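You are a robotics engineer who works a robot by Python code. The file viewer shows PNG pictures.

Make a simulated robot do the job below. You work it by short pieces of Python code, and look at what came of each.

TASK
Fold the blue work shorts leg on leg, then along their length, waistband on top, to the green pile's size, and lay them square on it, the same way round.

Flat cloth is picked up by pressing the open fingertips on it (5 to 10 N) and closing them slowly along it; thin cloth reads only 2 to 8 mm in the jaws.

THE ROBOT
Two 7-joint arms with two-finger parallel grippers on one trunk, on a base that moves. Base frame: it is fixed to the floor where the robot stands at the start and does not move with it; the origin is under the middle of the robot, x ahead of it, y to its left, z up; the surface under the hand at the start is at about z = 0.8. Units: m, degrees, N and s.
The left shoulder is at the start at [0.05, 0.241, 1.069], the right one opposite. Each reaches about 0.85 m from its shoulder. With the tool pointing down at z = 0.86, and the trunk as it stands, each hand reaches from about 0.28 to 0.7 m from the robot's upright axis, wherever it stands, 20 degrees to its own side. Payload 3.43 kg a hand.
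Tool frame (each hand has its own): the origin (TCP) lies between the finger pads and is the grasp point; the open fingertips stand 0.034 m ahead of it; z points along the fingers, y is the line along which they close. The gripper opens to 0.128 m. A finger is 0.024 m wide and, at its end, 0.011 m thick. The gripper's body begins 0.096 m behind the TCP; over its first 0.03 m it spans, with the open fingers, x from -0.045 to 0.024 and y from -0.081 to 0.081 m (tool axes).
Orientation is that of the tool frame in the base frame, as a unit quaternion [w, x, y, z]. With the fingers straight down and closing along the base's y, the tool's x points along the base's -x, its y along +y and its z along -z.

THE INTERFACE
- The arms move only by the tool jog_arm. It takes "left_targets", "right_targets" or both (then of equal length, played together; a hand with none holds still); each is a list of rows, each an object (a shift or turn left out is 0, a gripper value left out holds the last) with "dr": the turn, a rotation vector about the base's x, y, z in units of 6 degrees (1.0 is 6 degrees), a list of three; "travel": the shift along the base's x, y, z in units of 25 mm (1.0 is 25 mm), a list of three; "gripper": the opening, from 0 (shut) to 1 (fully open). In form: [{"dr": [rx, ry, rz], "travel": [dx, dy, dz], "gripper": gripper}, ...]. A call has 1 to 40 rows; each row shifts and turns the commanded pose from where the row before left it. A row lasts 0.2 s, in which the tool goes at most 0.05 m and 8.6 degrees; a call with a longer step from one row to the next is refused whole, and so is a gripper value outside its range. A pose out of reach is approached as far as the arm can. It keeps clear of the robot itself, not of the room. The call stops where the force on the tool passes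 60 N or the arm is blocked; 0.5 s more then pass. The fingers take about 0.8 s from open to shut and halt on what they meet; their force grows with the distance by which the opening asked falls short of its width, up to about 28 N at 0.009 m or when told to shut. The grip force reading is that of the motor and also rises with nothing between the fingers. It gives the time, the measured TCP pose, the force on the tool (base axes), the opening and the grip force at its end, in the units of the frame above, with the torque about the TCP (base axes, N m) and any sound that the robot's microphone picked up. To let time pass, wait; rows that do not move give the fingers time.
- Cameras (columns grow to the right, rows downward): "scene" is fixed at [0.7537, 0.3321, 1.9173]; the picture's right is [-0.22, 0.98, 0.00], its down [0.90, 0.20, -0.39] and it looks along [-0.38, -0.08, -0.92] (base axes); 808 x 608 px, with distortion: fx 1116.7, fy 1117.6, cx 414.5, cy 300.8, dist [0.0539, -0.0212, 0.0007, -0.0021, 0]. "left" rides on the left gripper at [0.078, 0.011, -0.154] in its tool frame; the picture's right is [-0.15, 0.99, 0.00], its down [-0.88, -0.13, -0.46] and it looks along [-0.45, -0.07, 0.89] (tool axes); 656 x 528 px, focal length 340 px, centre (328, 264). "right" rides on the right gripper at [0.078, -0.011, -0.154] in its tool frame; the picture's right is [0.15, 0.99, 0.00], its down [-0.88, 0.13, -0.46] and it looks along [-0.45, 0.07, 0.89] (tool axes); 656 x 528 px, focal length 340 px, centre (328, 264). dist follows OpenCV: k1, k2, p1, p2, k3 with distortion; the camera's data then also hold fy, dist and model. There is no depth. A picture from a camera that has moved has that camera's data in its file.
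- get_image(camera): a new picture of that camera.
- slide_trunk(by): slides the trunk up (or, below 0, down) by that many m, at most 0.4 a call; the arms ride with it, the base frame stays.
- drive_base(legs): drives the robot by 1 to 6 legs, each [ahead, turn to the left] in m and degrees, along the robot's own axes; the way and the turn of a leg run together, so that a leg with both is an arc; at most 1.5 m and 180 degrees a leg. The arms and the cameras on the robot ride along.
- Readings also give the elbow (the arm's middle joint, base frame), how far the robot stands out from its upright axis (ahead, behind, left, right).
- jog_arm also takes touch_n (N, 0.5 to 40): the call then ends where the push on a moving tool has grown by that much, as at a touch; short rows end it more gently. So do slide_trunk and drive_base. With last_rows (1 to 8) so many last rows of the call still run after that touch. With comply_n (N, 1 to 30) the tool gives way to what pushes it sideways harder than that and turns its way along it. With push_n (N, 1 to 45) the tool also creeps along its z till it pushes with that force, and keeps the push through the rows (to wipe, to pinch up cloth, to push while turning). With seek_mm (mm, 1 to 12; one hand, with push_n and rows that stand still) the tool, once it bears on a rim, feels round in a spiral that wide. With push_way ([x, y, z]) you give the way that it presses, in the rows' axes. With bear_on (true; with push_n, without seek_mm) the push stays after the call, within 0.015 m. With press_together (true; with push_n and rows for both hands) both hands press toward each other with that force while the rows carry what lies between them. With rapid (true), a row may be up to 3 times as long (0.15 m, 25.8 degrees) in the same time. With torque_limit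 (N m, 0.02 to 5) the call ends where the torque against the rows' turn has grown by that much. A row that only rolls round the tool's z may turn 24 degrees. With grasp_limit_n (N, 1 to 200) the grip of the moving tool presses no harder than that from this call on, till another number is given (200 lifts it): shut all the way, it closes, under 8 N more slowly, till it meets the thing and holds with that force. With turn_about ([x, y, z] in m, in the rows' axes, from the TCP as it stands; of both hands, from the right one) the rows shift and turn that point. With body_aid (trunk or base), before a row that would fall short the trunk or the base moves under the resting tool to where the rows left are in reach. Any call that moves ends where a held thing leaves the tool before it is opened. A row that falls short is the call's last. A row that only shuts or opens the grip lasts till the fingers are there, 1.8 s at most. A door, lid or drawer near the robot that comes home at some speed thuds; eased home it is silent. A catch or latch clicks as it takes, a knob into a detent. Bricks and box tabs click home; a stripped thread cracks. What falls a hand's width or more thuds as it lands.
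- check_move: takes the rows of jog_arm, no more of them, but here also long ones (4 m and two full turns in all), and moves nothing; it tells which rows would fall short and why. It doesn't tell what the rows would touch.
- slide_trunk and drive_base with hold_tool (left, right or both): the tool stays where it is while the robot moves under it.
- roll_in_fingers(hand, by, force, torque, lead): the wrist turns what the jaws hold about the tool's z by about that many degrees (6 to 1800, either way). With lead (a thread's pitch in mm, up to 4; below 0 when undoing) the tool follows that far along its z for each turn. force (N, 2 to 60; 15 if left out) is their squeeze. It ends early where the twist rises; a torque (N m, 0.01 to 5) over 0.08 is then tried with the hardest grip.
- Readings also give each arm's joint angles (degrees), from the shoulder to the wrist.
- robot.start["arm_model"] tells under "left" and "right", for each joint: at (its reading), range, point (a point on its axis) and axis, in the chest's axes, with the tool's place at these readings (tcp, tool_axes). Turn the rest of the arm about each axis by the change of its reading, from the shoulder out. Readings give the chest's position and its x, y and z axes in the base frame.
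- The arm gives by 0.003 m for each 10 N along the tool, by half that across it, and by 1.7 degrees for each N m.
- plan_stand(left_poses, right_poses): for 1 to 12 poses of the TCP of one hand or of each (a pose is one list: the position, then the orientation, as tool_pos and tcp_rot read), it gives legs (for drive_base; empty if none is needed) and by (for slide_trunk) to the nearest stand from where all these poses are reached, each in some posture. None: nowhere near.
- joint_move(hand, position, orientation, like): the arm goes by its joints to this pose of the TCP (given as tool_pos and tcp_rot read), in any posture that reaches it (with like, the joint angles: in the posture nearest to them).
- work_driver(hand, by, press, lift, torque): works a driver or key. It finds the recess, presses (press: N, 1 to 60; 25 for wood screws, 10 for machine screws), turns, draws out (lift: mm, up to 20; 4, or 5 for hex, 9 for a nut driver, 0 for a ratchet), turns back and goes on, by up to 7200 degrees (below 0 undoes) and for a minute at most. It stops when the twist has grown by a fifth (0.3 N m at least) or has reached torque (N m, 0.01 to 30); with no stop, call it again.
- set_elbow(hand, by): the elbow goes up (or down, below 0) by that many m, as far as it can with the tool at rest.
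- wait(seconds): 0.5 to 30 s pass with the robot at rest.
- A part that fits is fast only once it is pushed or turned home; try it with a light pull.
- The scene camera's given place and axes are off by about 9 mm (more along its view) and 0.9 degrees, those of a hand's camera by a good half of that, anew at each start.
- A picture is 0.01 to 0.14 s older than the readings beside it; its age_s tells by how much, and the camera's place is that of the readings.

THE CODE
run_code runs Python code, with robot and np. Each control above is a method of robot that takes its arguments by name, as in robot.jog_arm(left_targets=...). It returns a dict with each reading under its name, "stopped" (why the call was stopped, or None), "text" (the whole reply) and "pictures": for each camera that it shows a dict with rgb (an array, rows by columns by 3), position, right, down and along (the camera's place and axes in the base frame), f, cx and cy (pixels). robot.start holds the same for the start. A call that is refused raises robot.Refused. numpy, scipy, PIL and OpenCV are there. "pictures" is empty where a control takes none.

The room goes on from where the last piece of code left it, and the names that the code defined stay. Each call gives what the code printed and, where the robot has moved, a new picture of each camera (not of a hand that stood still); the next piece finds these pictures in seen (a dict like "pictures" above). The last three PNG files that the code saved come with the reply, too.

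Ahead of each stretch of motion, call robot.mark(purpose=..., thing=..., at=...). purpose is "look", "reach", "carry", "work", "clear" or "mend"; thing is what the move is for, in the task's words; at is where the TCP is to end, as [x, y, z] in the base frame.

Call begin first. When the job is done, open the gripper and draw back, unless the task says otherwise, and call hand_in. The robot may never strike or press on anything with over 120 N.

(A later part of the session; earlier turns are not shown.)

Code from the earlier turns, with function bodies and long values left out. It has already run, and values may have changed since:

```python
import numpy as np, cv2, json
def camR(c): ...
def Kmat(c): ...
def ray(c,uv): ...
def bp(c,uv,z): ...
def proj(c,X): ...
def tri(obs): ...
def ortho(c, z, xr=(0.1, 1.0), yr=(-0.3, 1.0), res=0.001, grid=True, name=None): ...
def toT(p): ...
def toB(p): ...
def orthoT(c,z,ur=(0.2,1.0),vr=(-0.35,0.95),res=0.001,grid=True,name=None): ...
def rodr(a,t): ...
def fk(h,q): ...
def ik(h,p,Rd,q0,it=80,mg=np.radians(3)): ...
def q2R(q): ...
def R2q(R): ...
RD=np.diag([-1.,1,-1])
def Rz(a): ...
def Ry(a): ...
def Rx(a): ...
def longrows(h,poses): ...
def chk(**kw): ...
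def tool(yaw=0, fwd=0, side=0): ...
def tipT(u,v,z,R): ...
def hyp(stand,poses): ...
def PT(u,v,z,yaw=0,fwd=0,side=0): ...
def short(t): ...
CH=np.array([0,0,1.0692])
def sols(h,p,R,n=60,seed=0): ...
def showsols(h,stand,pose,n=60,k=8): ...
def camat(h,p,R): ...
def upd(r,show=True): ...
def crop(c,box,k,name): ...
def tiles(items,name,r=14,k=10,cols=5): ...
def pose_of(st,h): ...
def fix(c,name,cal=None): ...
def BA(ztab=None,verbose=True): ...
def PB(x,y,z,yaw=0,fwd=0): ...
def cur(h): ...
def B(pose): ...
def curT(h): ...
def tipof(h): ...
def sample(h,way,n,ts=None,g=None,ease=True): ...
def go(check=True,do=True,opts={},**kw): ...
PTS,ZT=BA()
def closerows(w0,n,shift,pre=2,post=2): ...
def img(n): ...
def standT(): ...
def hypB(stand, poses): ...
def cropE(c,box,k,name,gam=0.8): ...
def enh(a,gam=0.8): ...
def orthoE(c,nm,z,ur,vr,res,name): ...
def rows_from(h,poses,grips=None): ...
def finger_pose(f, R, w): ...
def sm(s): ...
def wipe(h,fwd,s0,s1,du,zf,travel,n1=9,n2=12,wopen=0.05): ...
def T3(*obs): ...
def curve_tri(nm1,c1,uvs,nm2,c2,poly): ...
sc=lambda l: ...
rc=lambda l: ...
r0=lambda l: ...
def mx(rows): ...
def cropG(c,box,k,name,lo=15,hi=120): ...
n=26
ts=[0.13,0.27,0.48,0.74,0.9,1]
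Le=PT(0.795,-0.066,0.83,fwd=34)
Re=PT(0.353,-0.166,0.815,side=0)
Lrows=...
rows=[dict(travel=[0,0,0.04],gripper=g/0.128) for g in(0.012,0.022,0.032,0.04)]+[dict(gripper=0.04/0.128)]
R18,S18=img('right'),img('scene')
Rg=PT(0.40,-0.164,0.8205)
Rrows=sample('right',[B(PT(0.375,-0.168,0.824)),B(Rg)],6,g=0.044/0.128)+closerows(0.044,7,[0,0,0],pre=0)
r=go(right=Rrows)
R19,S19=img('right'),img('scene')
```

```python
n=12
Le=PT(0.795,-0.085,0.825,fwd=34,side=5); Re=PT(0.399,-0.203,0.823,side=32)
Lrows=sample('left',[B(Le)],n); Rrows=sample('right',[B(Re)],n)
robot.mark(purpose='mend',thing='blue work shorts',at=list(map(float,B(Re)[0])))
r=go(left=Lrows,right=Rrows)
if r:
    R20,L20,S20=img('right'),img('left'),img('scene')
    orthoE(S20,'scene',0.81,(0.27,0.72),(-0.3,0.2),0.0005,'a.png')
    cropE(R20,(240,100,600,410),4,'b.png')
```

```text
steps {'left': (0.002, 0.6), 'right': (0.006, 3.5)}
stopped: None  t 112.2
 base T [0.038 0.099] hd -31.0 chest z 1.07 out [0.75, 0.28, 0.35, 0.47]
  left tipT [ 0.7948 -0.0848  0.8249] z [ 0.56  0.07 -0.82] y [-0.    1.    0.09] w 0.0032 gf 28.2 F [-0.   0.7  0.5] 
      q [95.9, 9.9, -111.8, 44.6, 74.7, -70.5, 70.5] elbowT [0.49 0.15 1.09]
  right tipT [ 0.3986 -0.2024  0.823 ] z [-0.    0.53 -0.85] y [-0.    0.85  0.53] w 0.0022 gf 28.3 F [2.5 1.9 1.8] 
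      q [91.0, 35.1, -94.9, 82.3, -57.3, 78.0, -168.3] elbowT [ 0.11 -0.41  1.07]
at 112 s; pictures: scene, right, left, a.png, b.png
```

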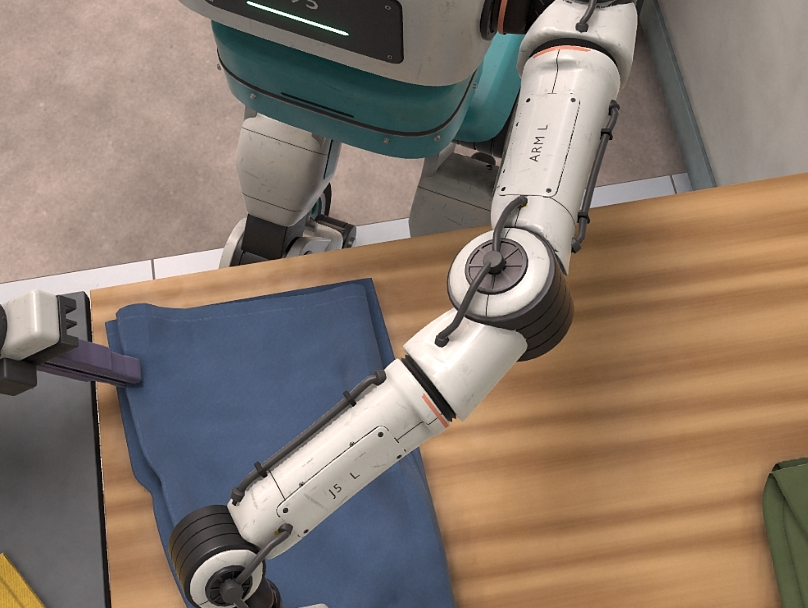

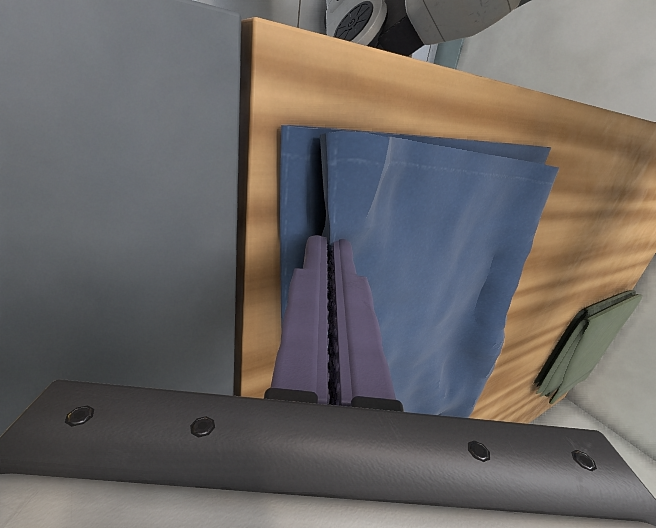

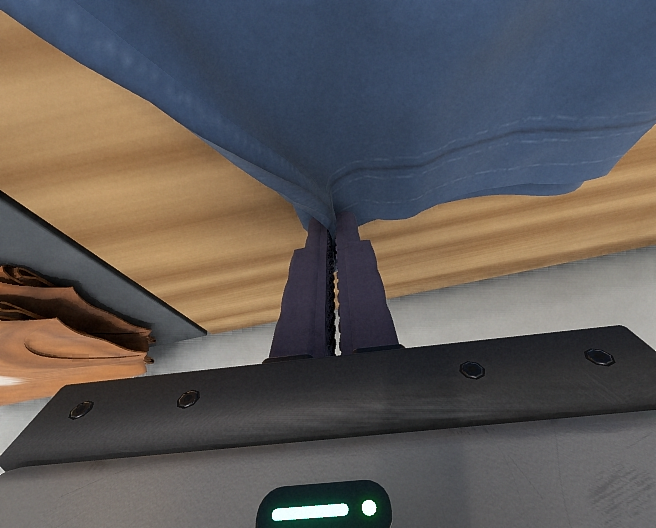

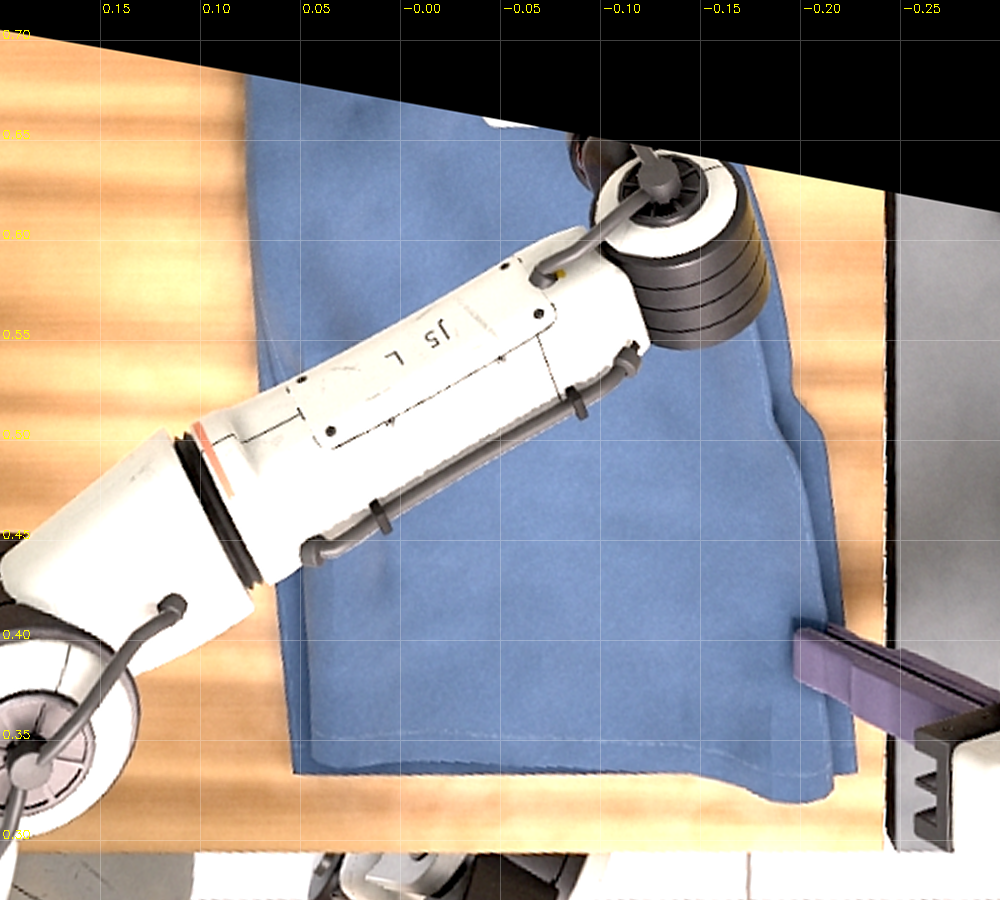

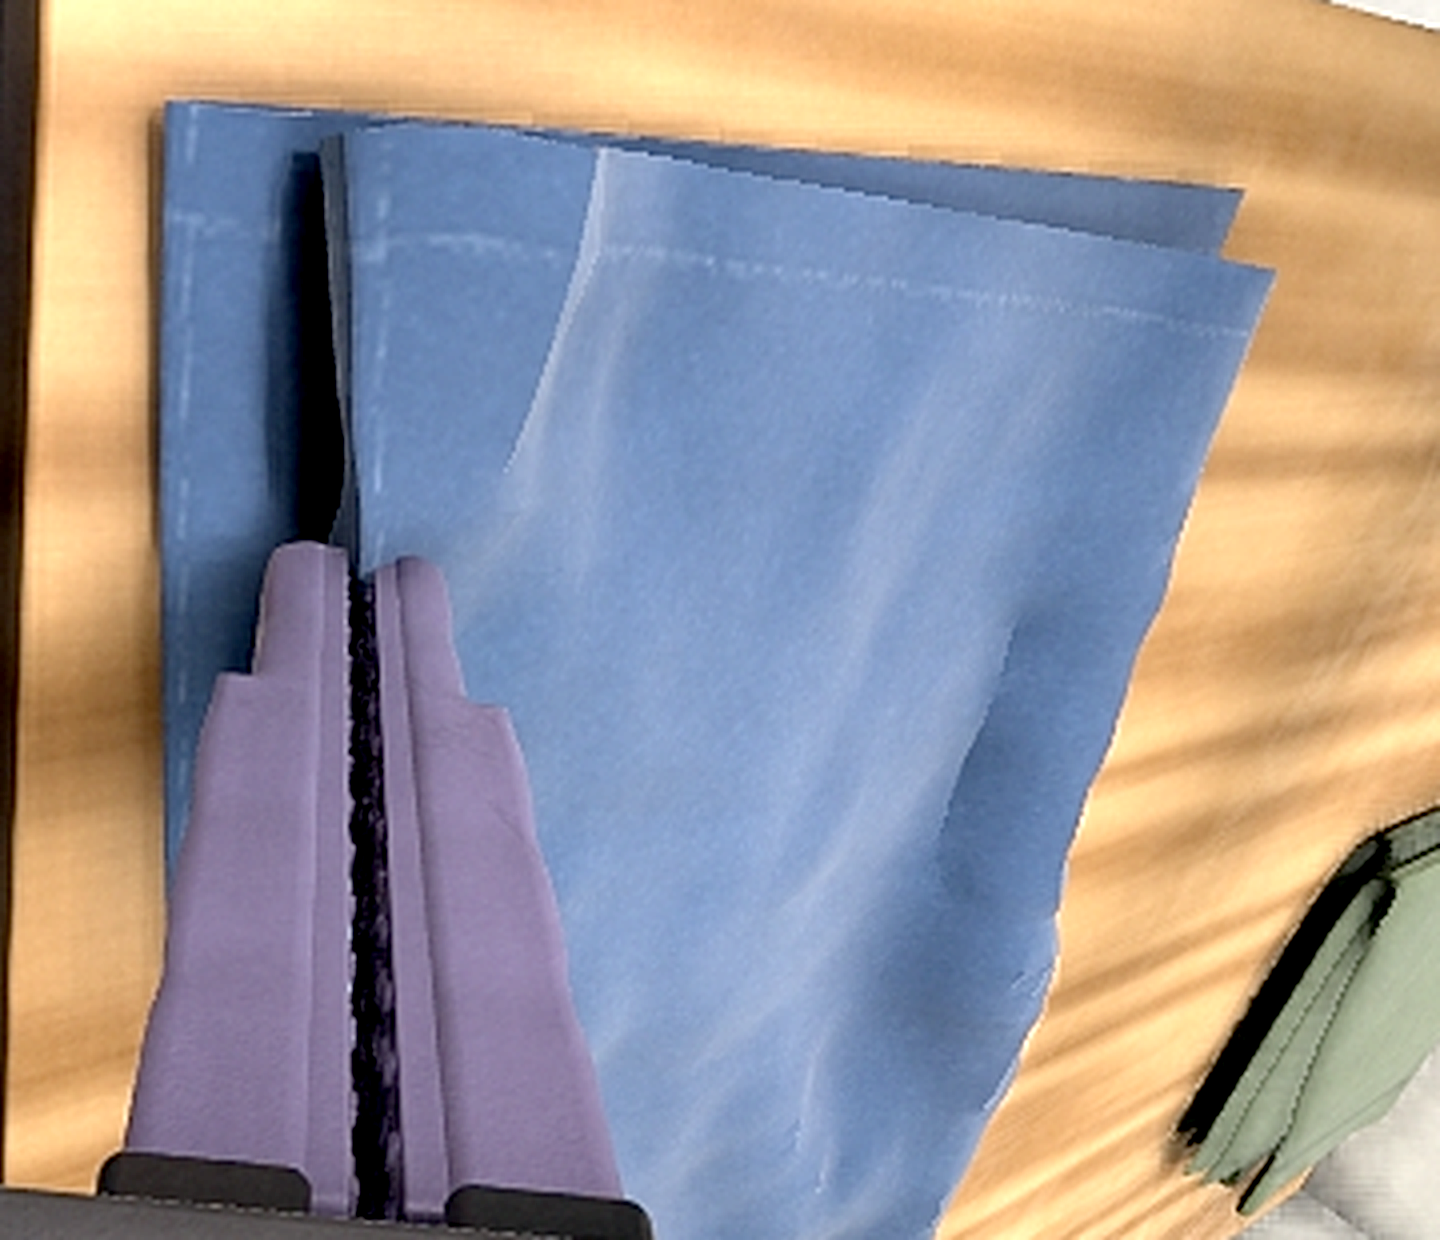

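```python
def tool2(yaw,fwd=0,side=0):
    # side: lean about the closing line (fingers toward +v); fwd: then pitch about v
    return Ry(-fwd)@Rx(side)@Rz(yaw)@RD
def P2(u,v,z,yaw,fwd=0,side=0):
    R=tool2(yaw,fwd,side); return (tipT(u,v,z,R),R)
now=standT()
Lup=[PT(0.76,-0.06,0.92,fwd=25),P2(0.66,0.0,0.93,45,10)]; Rup=[PT(0.42,-0.22,0.92,side=25),P2(0.46,-0.22,0.93,-45,0,15)]
for st in[(0.044,0.25,-15,0),(0.044,0.27,-15,0),(0.044,0.27,-20,0),(0.044,0.27,-25,0),(0.044,0.29,-22,0),(0.044,0.27,-20,0.06)]:
    Lp=[P2(0.54,0.055,0.9,90),P2(0.54,0.055,0.807,90),P2(0.505,0.055,0.807,90)]
    Rp=[P2(0.54,-0.172,0.9,-90,0,15),P2(0.54,-0.172,0.807,-90,0,15),P2(0.505,-0.172,0.807,-90,0,15)]
    print(st,short(chk(left=hypB(now,Lup)+hypB(st,Lp),right=hypB(now,Rup)+hypB(st,Rp))))
for st in[(0.044,0.27,10,0.16),(0.044,0.29,8,0.16),(0.044,0.25,12,0.16)]:
    print(st)
    for h,v,yaw,sd in(('left',0.662,90,13),('right',0.435,-90,15)):
        for nm,po in(('td',P2(0.86,v,1.11,yaw,62,sd)),('end',P2(0.63,v,0.845,yaw,55,sd))):
            p,R=hyp(st,[po])[0]
            q0=np.radians([70,10,-10,60,10,-70,80] if h=='left' else [100,0,-100,60,-70,70,-40])
            q,e=ik(h,p-CH,R,q0,200); el=Rz(st[2])@(fk(h,q)[2][3]+CH)+[st[0],st[1],st[3]]
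            print('  ',h,nm,np.round(np.degrees(q)),round(e,4),np.round(el,2))
```

```text
(0.044, 0.25, -15, 0) OK
(0.044, 0.27, -15, 0) OK
(0.044, 0.27, -20, 0) OK
(0.044, 0.27, -25, 0) right hand would fall short: row 3 (row 3: joint 4 at its end (1 is at the shoulder); short by 0.011 m and 3.0 degrees; another posture of the arm reaches the last pose; with body_aid the robot looks for a place from which the row
(0.044, 0.29, -22, 0) right hand would fall short: row 3 (row 3: joint 4 at its end (1 is at the shoulder); short by 0.006 m and 1.0 degrees; another posture of the arm reaches the last pose; with body_aid the robot looks for a place from which the row
(0.044, 0.27, -20, 0.06) OK
(0.044, 0.27, 10, 0.16)
   left td [ 70.   2. -11.  43.  -1. -50.  96.] 0.0 [0.34 0.58 1.14]
   left end [ 11.  11.  -6.  95.  -2. -51.  98.] 0.0 [0.12 0.59 0.93]
   right td [ 100.   -8. -121.   37. -114.   35.  -15.] 0.0001 [0.42 0.15 1.27]
   right end [  85.   -5. -130.   81. -158.   62.   42.] 0.0 [0.43 0.14 1.19]
(0.044, 0.29, 8, 0.16)
   left td [ 67.   3. -11.  49.  -2. -54.  98.] 0.0 [0.35 0.59 1.13]
   left end [  9.  10.  -7.  98.  -5. -52. 101.] 0.0 [0.12 0.6  0.93]
   right td [ 101.   -7. -120.   39. -115.   34.  -16.] 0.0 [0.42 0.16 1.28]
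   right end [  84.   -3. -130.   83. -160.   62.   41.] 0.0 [0.43 0.13 1.19]
(0.044, 0.25, 12, 0.16)
   left td [ 74.   1. -11.  35.   1. -46.  94.] 0.0002 [0.34 0.56 1.16]
   left end [ 14.  11.  -6.  92.   1. -50.  95.] 0.0001 [0.12 0.57 0.94]
   right td [ 100.   -8. -121.   35. -114.   36.  -15.] 0.0001 [0.42 0.15 1.27]
   right end [  85.   -7. -131.   79. -155.   62.   43.] 0.0 [0.43 0.14 1.19]
at 112 s; pictures: scene
```

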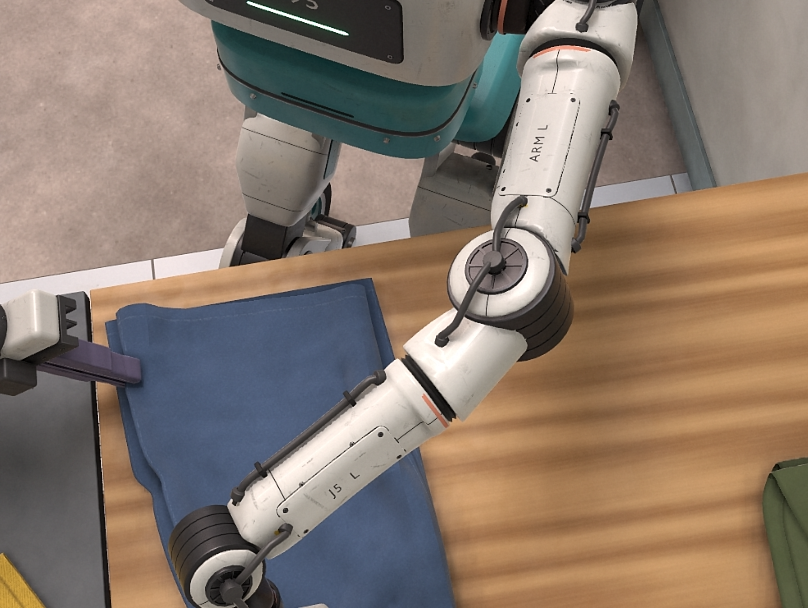

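```python
n=16
gL=lambda s: (0.0032+(0.04-0.0032)*min(1,s/0.12)+(0.05)*max(0,(s-0.45)/0.55))/0.128
gR=lambda s: (0.0022+(0.022-0.0022)*min(1,s/0.12)+(0.068)*max(0,(s-0.45)/0.55))/0.128
Lrows=sample('left',[B(PT(0.795,-0.088,0.825,fwd=34,side=3)),B(PT(0.795,-0.128,0.829,fwd=34,side=-8)),B(PT(0.77,-0.135,0.875,fwd=30,side=-6)),B(PT(0.69,-0.11,0.94,yaw=15,fwd=20))],n,ts=[0.15,0.38,0.6,1],g=gL)
Rrows=sample('right',[B(PT(0.399,-0.204,0.824,side=32)),B(PT(0.399,-0.235,0.835,side=28)),B(PT(0.398,-0.265,0.875,yaw=-8,side=23)),B(PT(0.39,-0.32,0.93,yaw=-35,side=18))],n,ts=[0.15,0.38,0.6,1],g=gR)
robot.mark(purpose='clear',thing='blue work shorts',at=list(map(float,B(PT(0.39,-0.32,0.93))[0])))
r=go(left=Lrows,right=Rrows)
if r:
    R21,L21,S21=img('right'),img('left'),img('scene')
    orthoE(S21,'scene',0.81,(0.27,0.72),(-0.3,0.2),0.0005,'a.png')
    orthoE(L21,'left',0.812,(0.55,0.9),(-0.25,0.2),0.0004,'b.png')
```

```text
steps {'left': (0.024, 3.6), 'right': (0.02, 5.2)}
stopped: None  t 116.0
 base T [0.038 0.099] hd -31.0 chest z 1.0716 out [0.71, 0.28, 0.35, 0.47]
  left tipT [ 0.6906 -0.1105  0.9409] z [ 0.34  0.01 -0.94] y [-0.25  0.97 -0.08] w 0.0902 gf 0.1 F [-0.2 -0.5  0.5] 
      q [108.0, 11.3, -101.3, 52.3, 89.5, -88.6, 85.5] elbowT [0.48 0.16 1.16]
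  right tipT [ 0.3906 -0.3201  0.9303] z [-0.    0.31 -0.95] y [0.57 0.78 0.25] w 0.0898 gf 0.3 F [-0.1  1.9  2.7] 
      q [108.3, 35.7, -99.4, 71.3, -58.7, 94.5, -139.1] elbowT [ 0.09 -0.4   1.15]
at 116 s; pictures: scene, right, left, a.png, b.png
```

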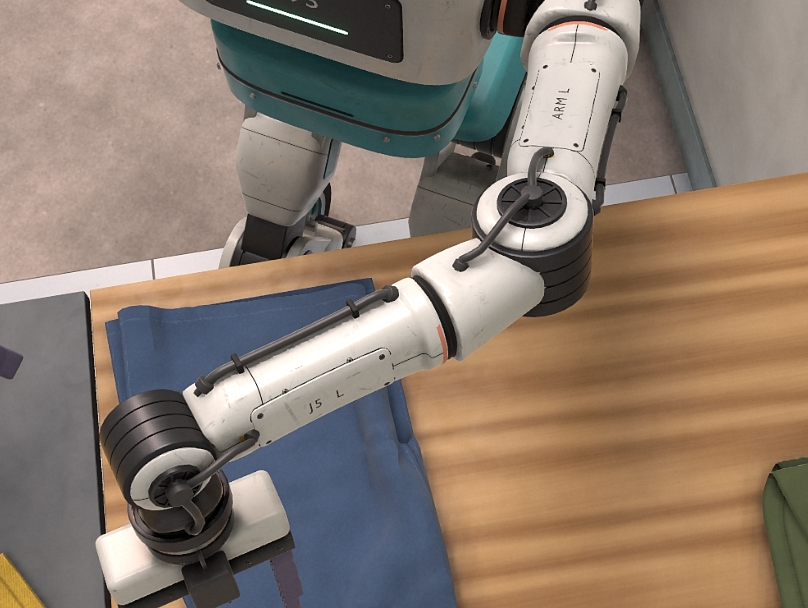

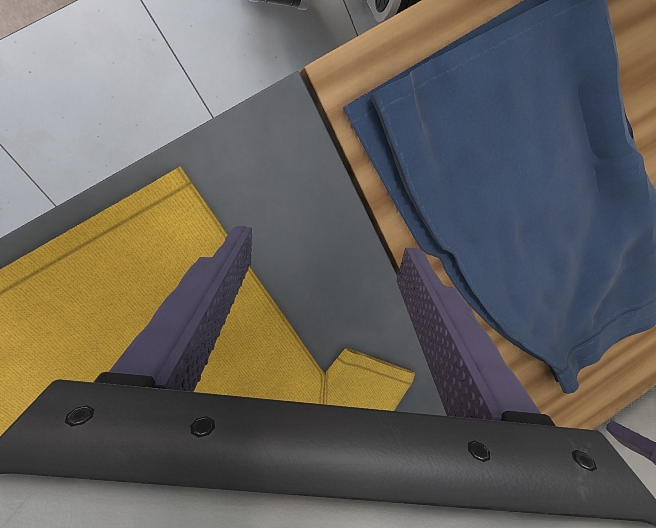

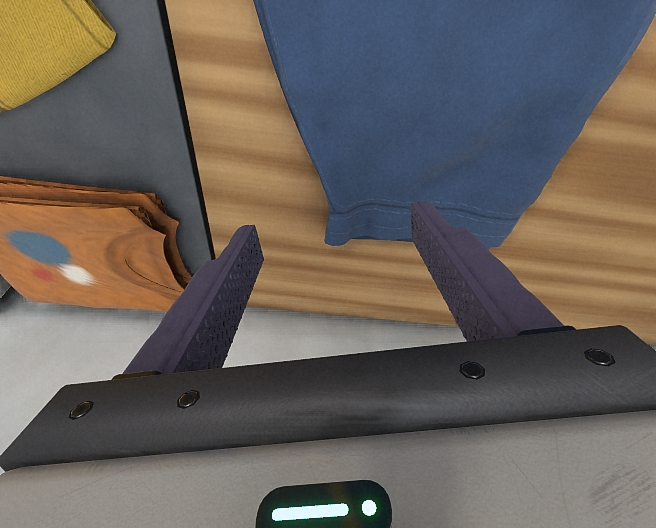

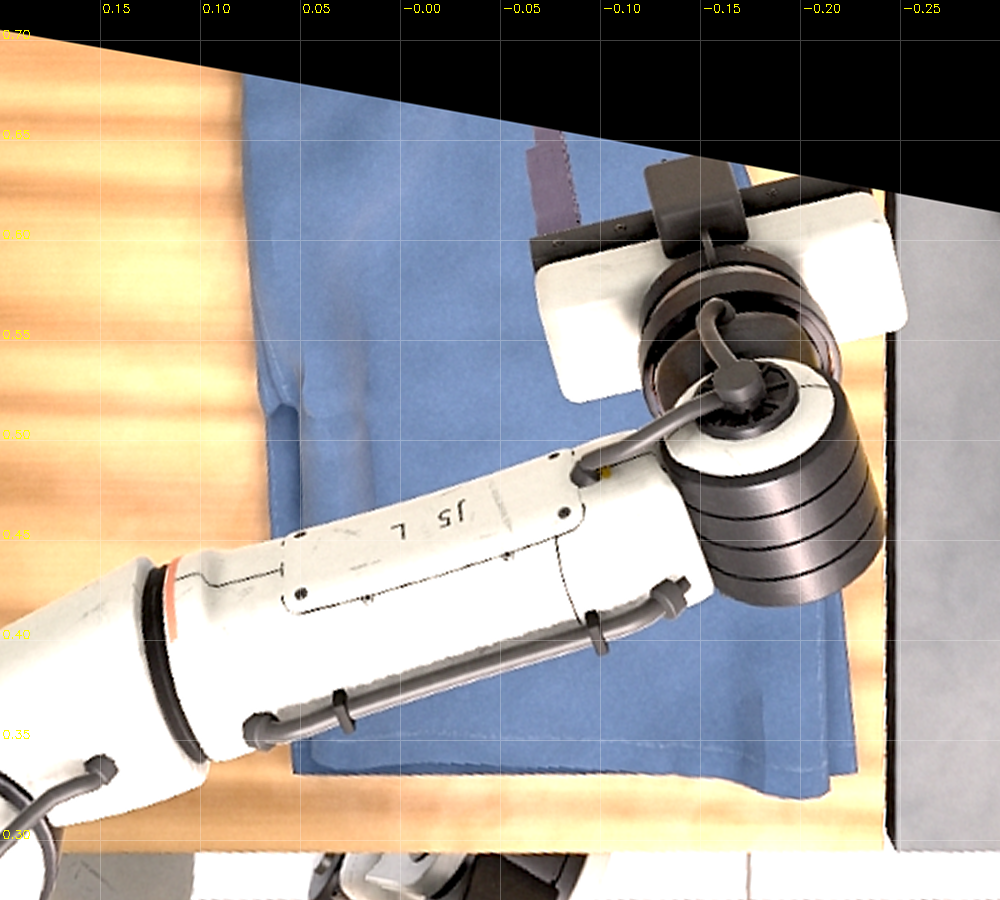

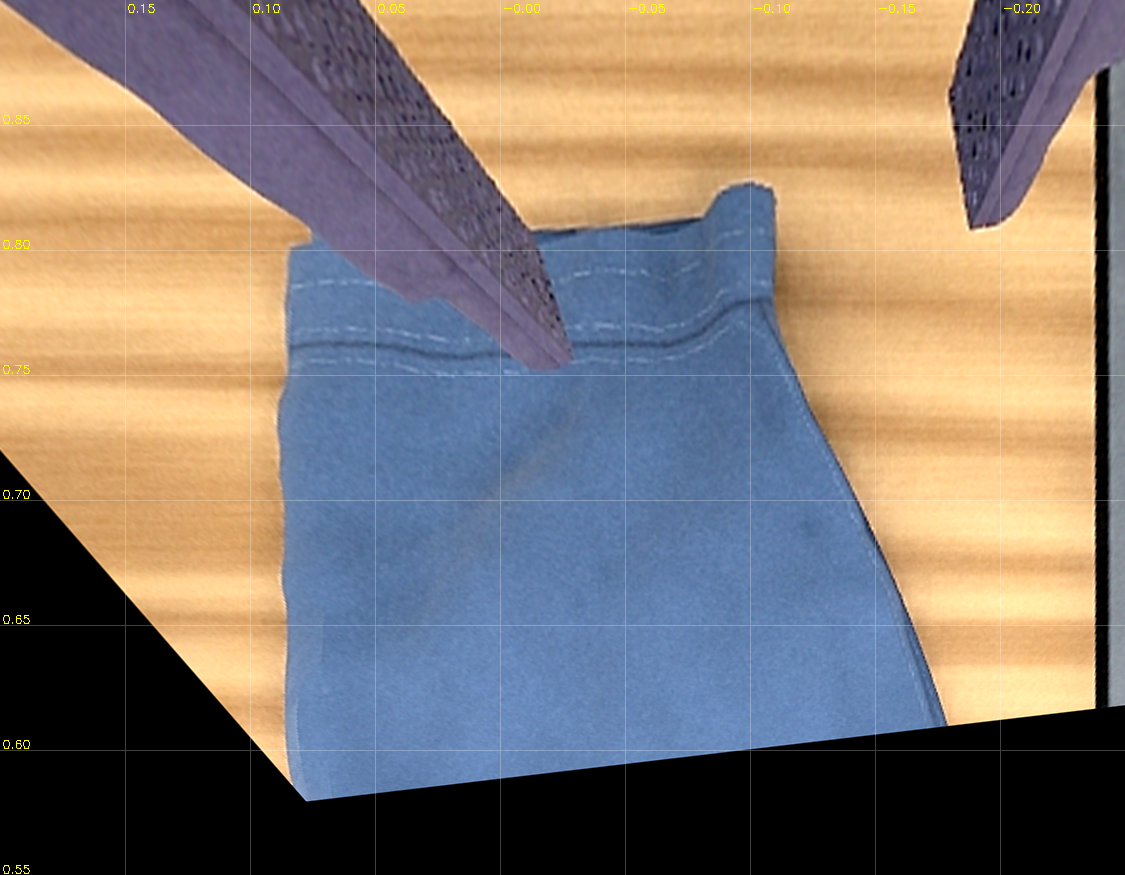

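```python
stP=(0.038,0.262,-16,0.0)
Lh=hypB(stP,[P2(0.535,0.06,0.92,90)])[0]; Rh=hypB(stP,[P2(0.535,-0.165,0.92,-90,0,15)])[0]
print(np.round(toT(Lh[0]),3),np.round(toT(Rh[0]),3))
n=14
Lrows=sample('left',[Lh],n); Rrows=sample('right',[Rh],n)
robot.mark(purpose='reach',thing='blue work shorts',at=list(map(float,B(P2(0.535,0.055,0.807,90))[0])))
r=go(left=Lrows,right=Rrows)
```

```text
[ 0.466 -0.225  0.956] [ 0.405 -0.45   0.955]
steps {'left': (0.023, 5.9), 'right': (0.011, 6.5)}
stopped: None  t 119.3
 base T [0.038 0.099] hd -31.0 chest z 1.0711 out [0.67, 0.28, 0.3, 0.45]
  left tipT [ 0.4655 -0.2245  0.9217] z [ 0. -0. -1.] y [-0.97  0.26 -0.  ] w 0.0902 gf 0.0 F [1.1 0.5 0.7] 
      q [105.9, -8.9, -93.8, 45.8, 105.5, -96.4, 161.1] elbowT [0.43 0.07 1.15]
  right tipT [ 0.4077 -0.4419  0.9215] z [ 0.07  0.24 -0.97] y [ 0.97 -0.26  0.01] w 0.0898 gf 0.0 F [-0.3  2.1  2.6] 
      q [108.4, 31.6, -108.6, 45.7, -58.0, 95.1, -92.4] elbowT [ 0.11 -0.39  1.15]
at 119 s; pictures: scene, right, left
```

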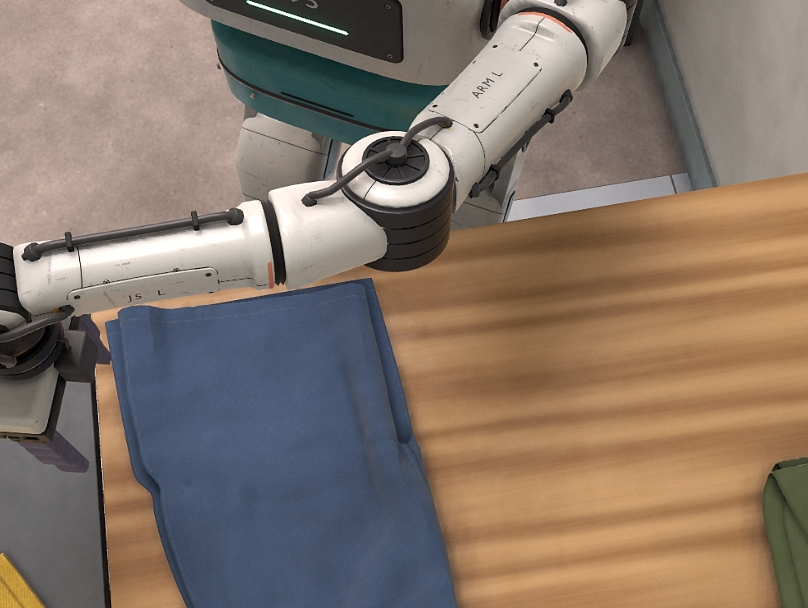

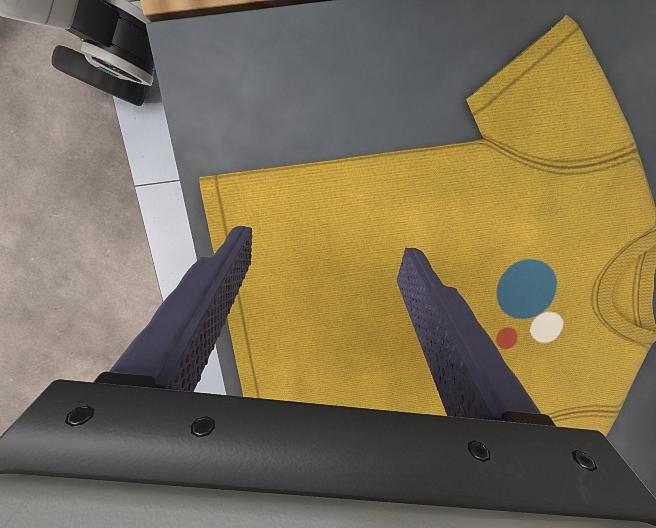

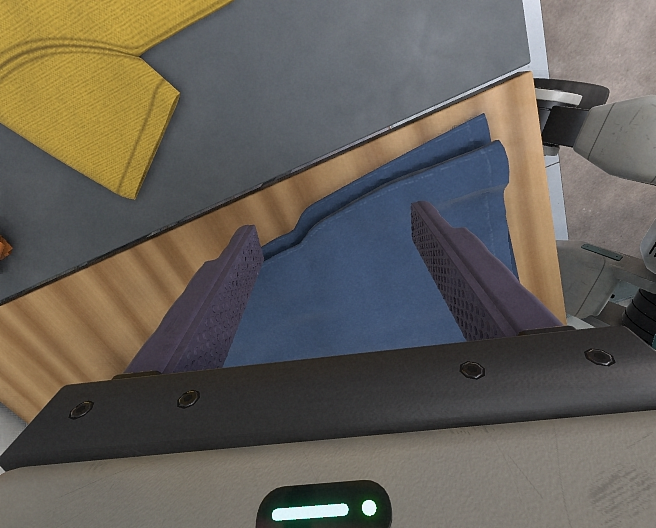

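```python
S22,R22,L22=seen['scene'],seen['right'],seen['left']
r=upd(robot.drive_base(legs=[[-0.15,0],[0,73],[0.153,-16],[0,-42]]))
R23,L23,S23=img('right'),img('left'),img('scene')
orthoE(S22,'scene',0.81,(0.27,0.72),(-0.3,0.2),0.0005,'a.png')
```

```text
stopped: None  t 127.1
 base T [0.04  0.265] hd -14.1 chest z 1.0711 out [0.67, 0.28, 0.3, 0.45]
  left tipT [0.5384 0.0776 0.9218] z [ 0. -0. -1.] y [-1.   -0.03 -0.  ] w 0.0902 gf 0.1 F [0.1 0.1 0.9] 
      q [105.7, -8.8, -93.5, 46.0, 105.2, -96.4, 161.1] elbowT [0.41 0.35 1.15]
  right tipT [ 0.5462 -0.1473  0.9218] z [-0.    0.25 -0.97] y [1.   0.03 0.  ] w 0.0898 gf 0.1 F [-1.1  1.5  2.6] 
      q [108.3, 31.4, -108.4, 45.1, -58.1, 95.5, -92.6] elbowT [ 0.25 -0.19  1.15]
at 127 s; pictures: scene, right, left, a.png
```

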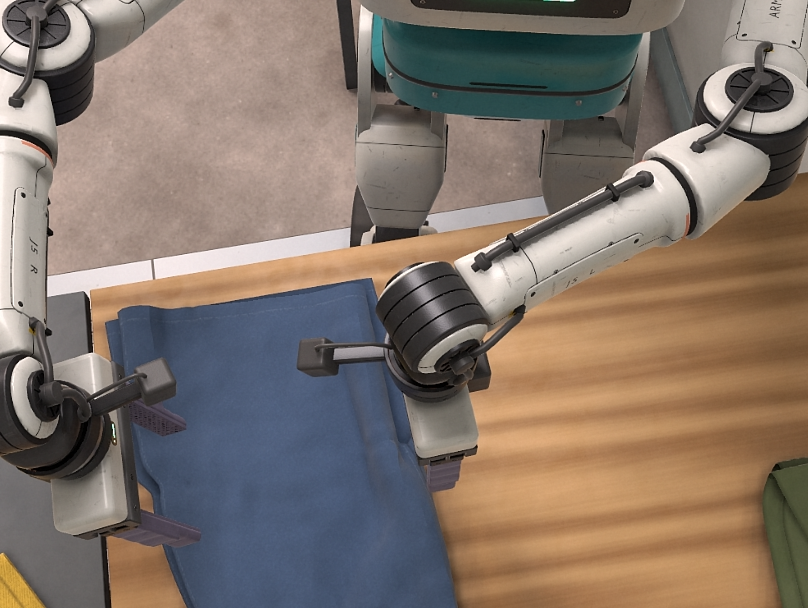

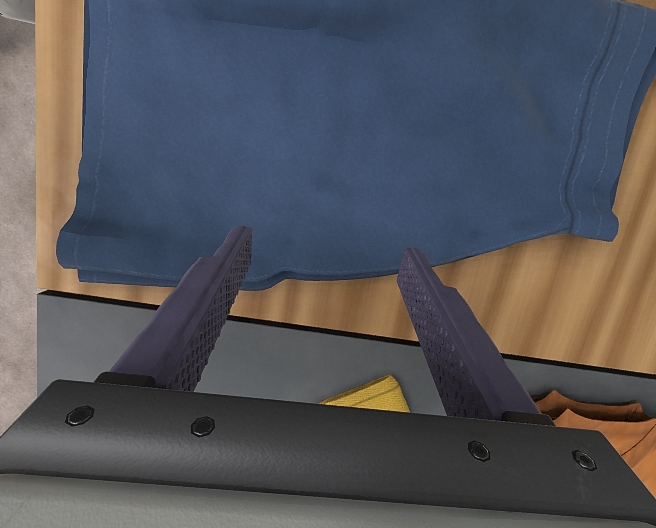

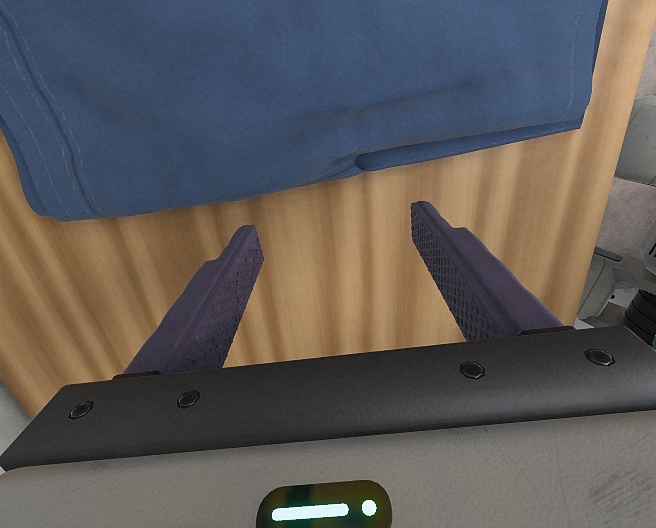

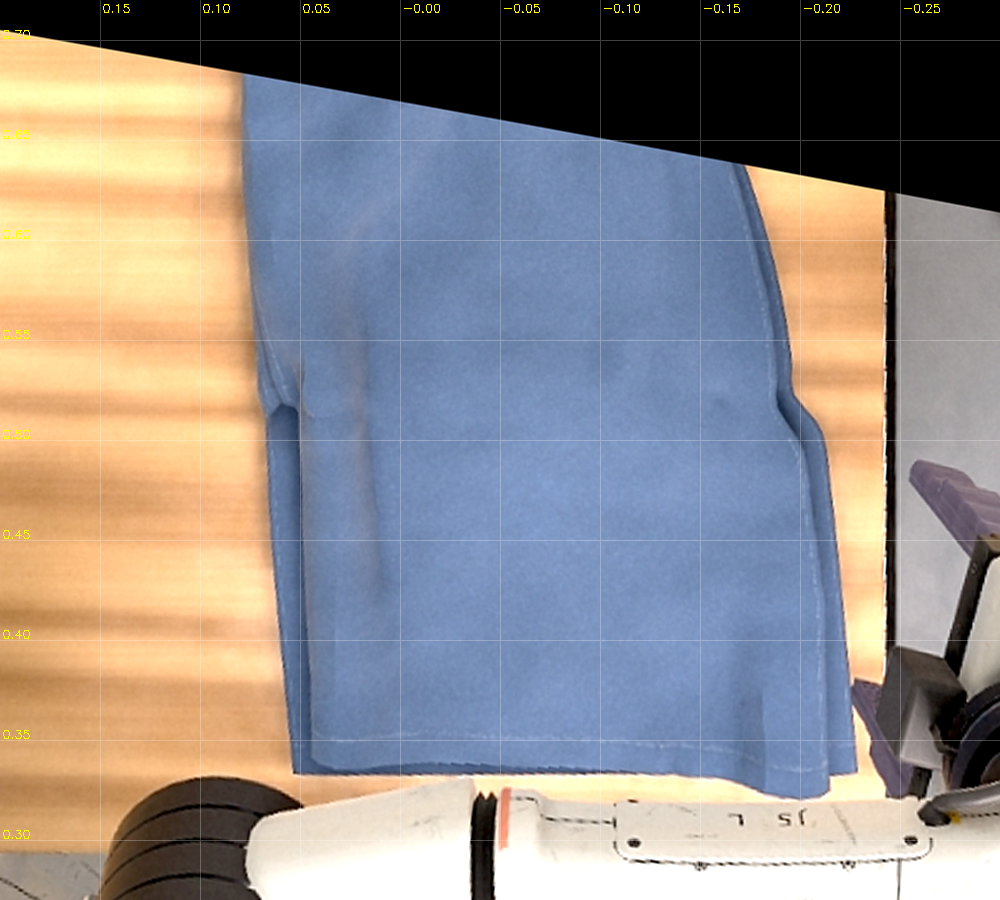

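```python
orthoE(R23,'right',0.805,(0.27,0.87),(-0.3,0.15),0.0006,'a.png')
orthoE(L23,'left',0.805,(0.27,0.87),(-0.2,0.25),0.0006,'b.png')
print('table corner',toT(bp(fix(R23,'right'),(37.5,288),ZT)[0]),'ref (0.288,-0.244)')
print('lower inner',toT(bp(fix(L23,'left'),(581,128),0.801)[0]),'scene',toT(bp(fix(S23,'scene'),(371.5,278.5),0.801)[0]))
print('waist seam outer',T3(('right',R23,(571,233)),('left',L21,(329,212))))
print('waist corner',T3(('right',R23,(616,240)),('left',L21,(326,243))))
print('waist fold corner',T3(('left',L23,(62,220)),('left',L21,(502,246))))
for z in (0.805,0.81,0.815): print(z,'waist edge mid',np.round(toT(bp(fix(R23,'right'),(630,130),z)[0]),3),np.round(toT(bp(fix(L23,'left'),(3,125),z)[0]),3),np.round(toT(bp(fix(L21,'left'),(390,240),z)[0]),3))
```

```text
table corner [ 0.28806998 -0.24452383  0.79788187] ref (0.288,-0.244)
lower inner [0.32809473 0.05391332 0.801     ] scene [0.33055397 0.0539947  0.801     ]
waist seam outer (array([ 0.776 , -0.1095,  0.8152]), np.float64(0.5))
waist corner (array([ 0.806 , -0.1089,  0.8308]), np.float64(0.2))
waist fold corner (array([0.7884, 0.0788, 0.8215]), np.float64(2.8))
0.805 waist edge mid [ 0.809 -0.01   0.805] [ 0.81  -0.002  0.805] [ 0.816 -0.035  0.805]
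0.81 waist edge mid [ 0.805 -0.012  0.81 ] [ 0.805 -0.002  0.81 ] [ 0.811 -0.036  0.81 ]
0.815 waist edge mid [ 0.8   -0.013  0.815] [ 0.801 -0.002  0.815] [ 0.807 -0.038  0.815]
at 127 s; pictures: a.png, b.png
```

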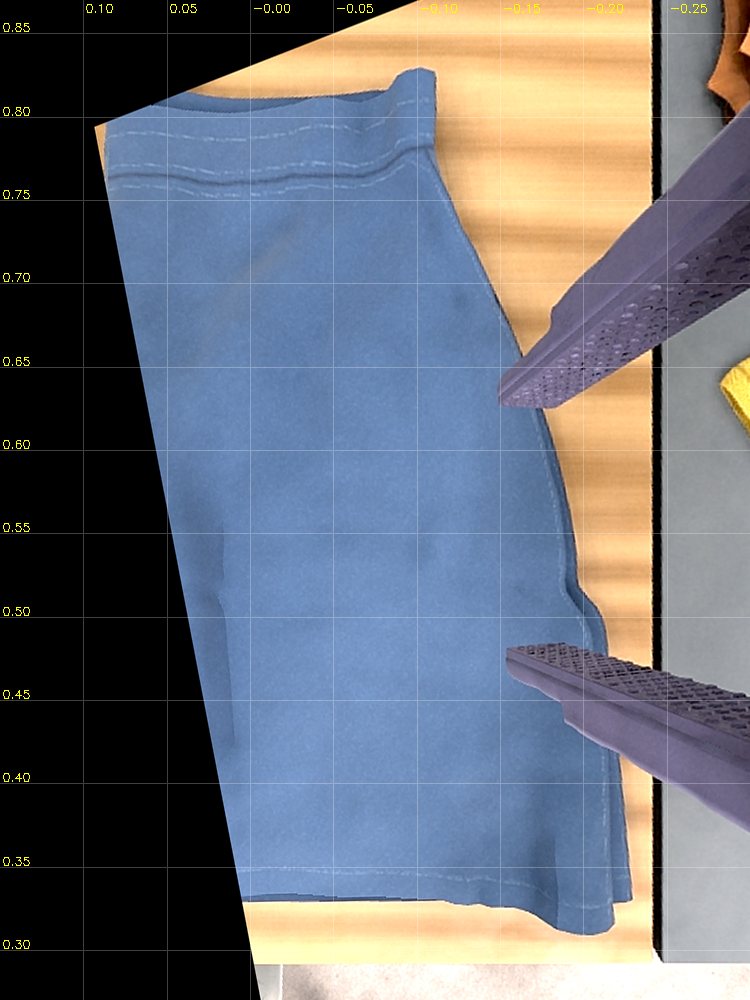

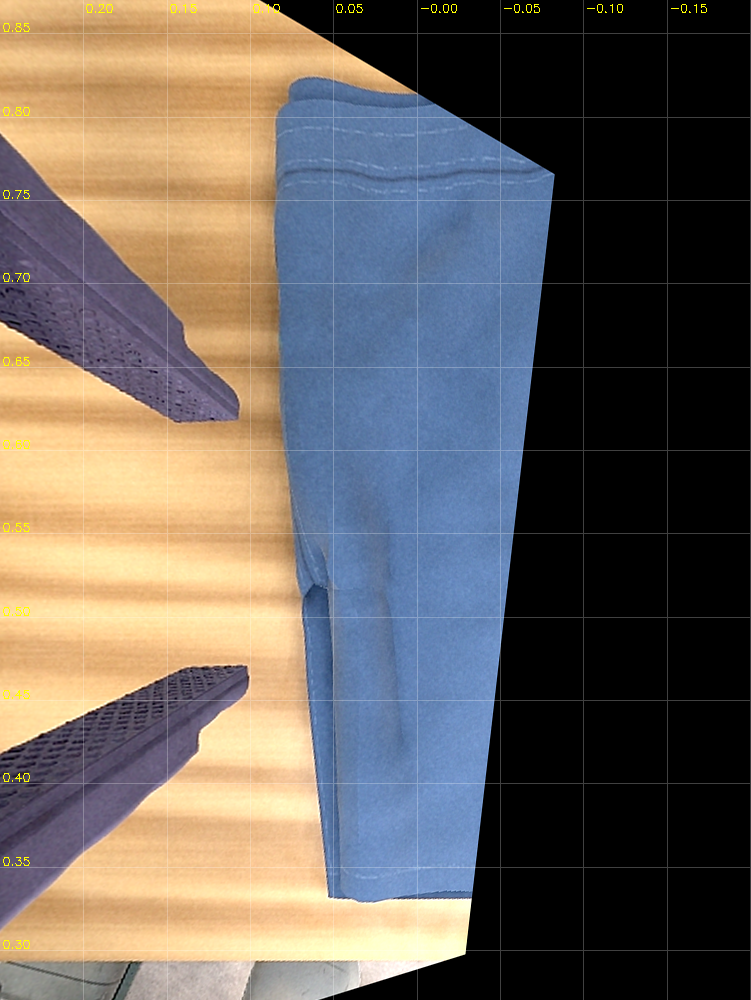

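```python
Lg=P2(0.539,0.052,0.812,90); Rg=P2(0.539,-0.164,0.815,-90,0,13)
n=10
Lrows=sample('left',[B(P2(0.539,0.055,0.86,90)),B(Lg)],n); Rrows=sample('right',[B(P2(0.54,-0.162,0.86,-90,0,13)),B(Rg)],n)
print(short(chk(left=[B(Lg),B(P2(0.50,0.052,0.807,90))],right=[B(Rg),B(P2(0.50,-0.164,0.81,-90,0,13))])))
robot.mark(purpose='reach',thing='blue work shorts',at=list(map(float,B(Lg)[0])))
r=go(left=Lrows,right=Rrows)
if r:
    still=[dict(gripper=0.09/0.128)]*7
    r=upd(robot.jog_arm(left_targets=still,right_targets=still,push_n=9,push_way=[0,0,-1]))
```

```text
OK
steps {'left': (0.015, 0.4), 'right': (0.014, 0.6)}
stopped: None  t 129.5
 base T [0.04  0.265] hd -14.1 chest z 1.0711 out [0.67, 0.28, 0.3, 0.47]
  left tipT [0.5386 0.0524 0.8123] z [ 0.  0. -1.] y [-1. -0.  0.] w 0.0902 gf 0.0 F [0.5 1.3 1.7] 
      q [94.1, -13.4, -96.6, 41.9, 98.3, -87.9, 159.2] elbowT [0.41 0.33 1.09]
  right tipT [ 0.5387 -0.1641  0.8152] z [-0.    0.23 -0.97] y [ 1.  0. -0.] w 0.0898 gf 0.0 F [-0.7 -0.8  2.3] 
      q [99.2, 36.0, -109.5, 52.3, -62.2, 84.0, -91.4] elbowT [ 0.24 -0.21  1.11]
stopped: None  t 131.2
 base T [0.04  0.265] hd -14.1 chest z 1.0712 out [0.67, 0.28, 0.3, 0.47]
  left tipT [0.5386 0.0521 0.8047] z [ 0. -0. -1.] y [-1. -0. -0.] w 0.0902 gf 0.1 F [0.3 1.6 7.9] 
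      q [93.2, -13.4, -96.8, 42.0, 97.6, -87.2, 159.3] elbowT [0.41 0.33 1.09]
  right tipT [ 0.5382 -0.1644  0.8065] z [-0.    0.23 -0.97] y [ 1.  0. -0.] w 0.0898 gf 0.1 F [ 0.5 -0.5  6.2] 
      q [98.3, 36.1, -109.5, 52.4, -62.4, 83.0, -91.6] elbowT [ 0.24 -0.21  1.1 ]
at 131 s; pictures: scene, right, left
```

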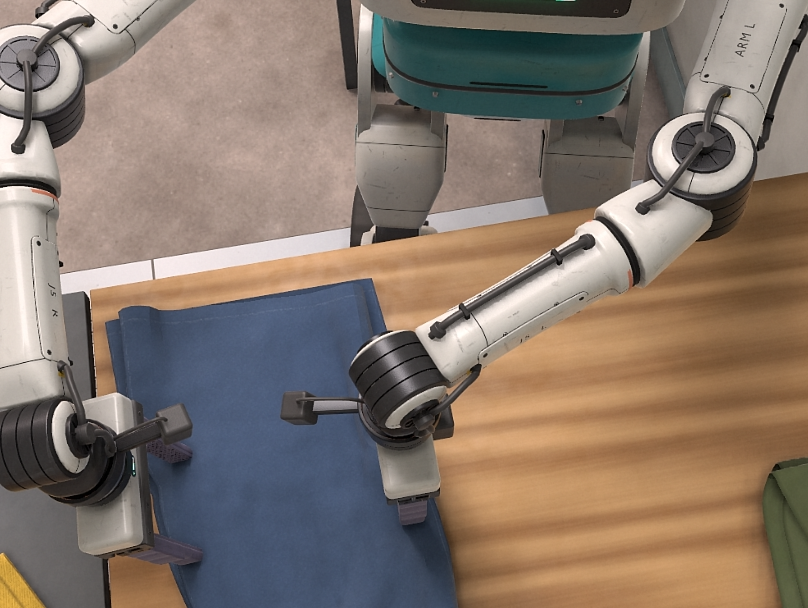

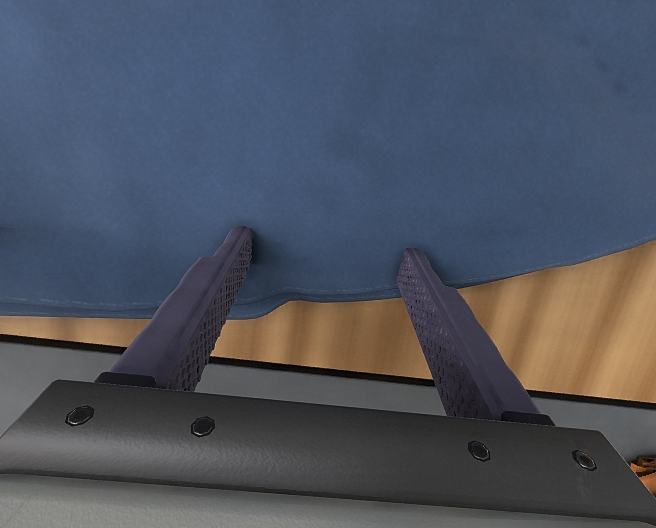

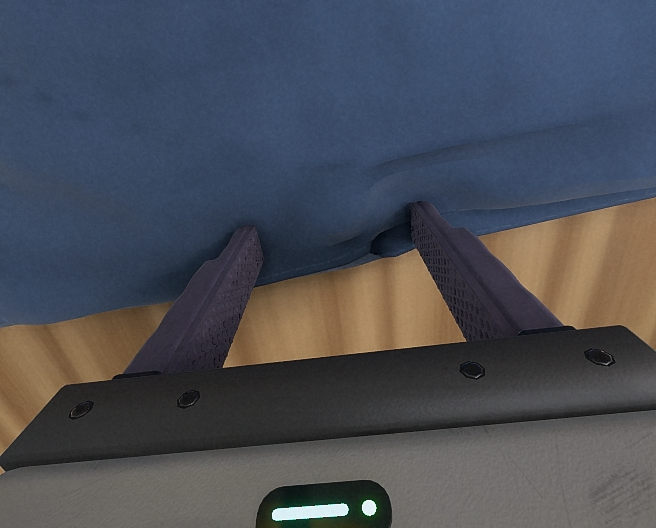

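```python
rows=closerows(0.09,15,[-0.04,0,0],pre=3)
robot.mark(purpose='work',thing='blue work shorts',at=list(map(float,B(P2(0.499,0.052,0.805,90))[0])))
r=upd(robot.jog_arm(left_targets=rows,right_targets=rows,push_n=9,push_way=[0,0,-1]))
R24,L24,S24=img('right'),img('left'),img('scene')
cropE(R24,(180,120,480,400),4,'a.png'); cropE(L24,(180,100,480,380),4,'b.png')
```

```text
stopped: None  t 135.4
 base T [0.04  0.265] hd -14.1 chest z 1.0712 out [0.63, 0.28, 0.3, 0.52]
  left tipT [0.5002 0.0527 0.8043] z [ 0.01 -0.   -1.  ] y [-1.   -0.   -0.01] w 0.0088 gf 22.1 F [4.  0.7 9.1] 
      q [93.8, -9.8, -96.1, 55.5, 96.6, -86.5, 169.1] elbowT [0.42 0.34 1.09]
  right tipT [ 0.5005 -0.1621  0.8068] z [ 0.01  0.23 -0.97] y [1.   0.   0.01] w 0.0106 gf 26.7 F [1.8 2.1 8.2] 
      q [100.9, 45.6, -110.0, 68.4, -65.0, 79.7, -85.7] elbowT [ 0.2  -0.24  1.11]
at 135 s; pictures: scene, right, left, a.png, b.png
```

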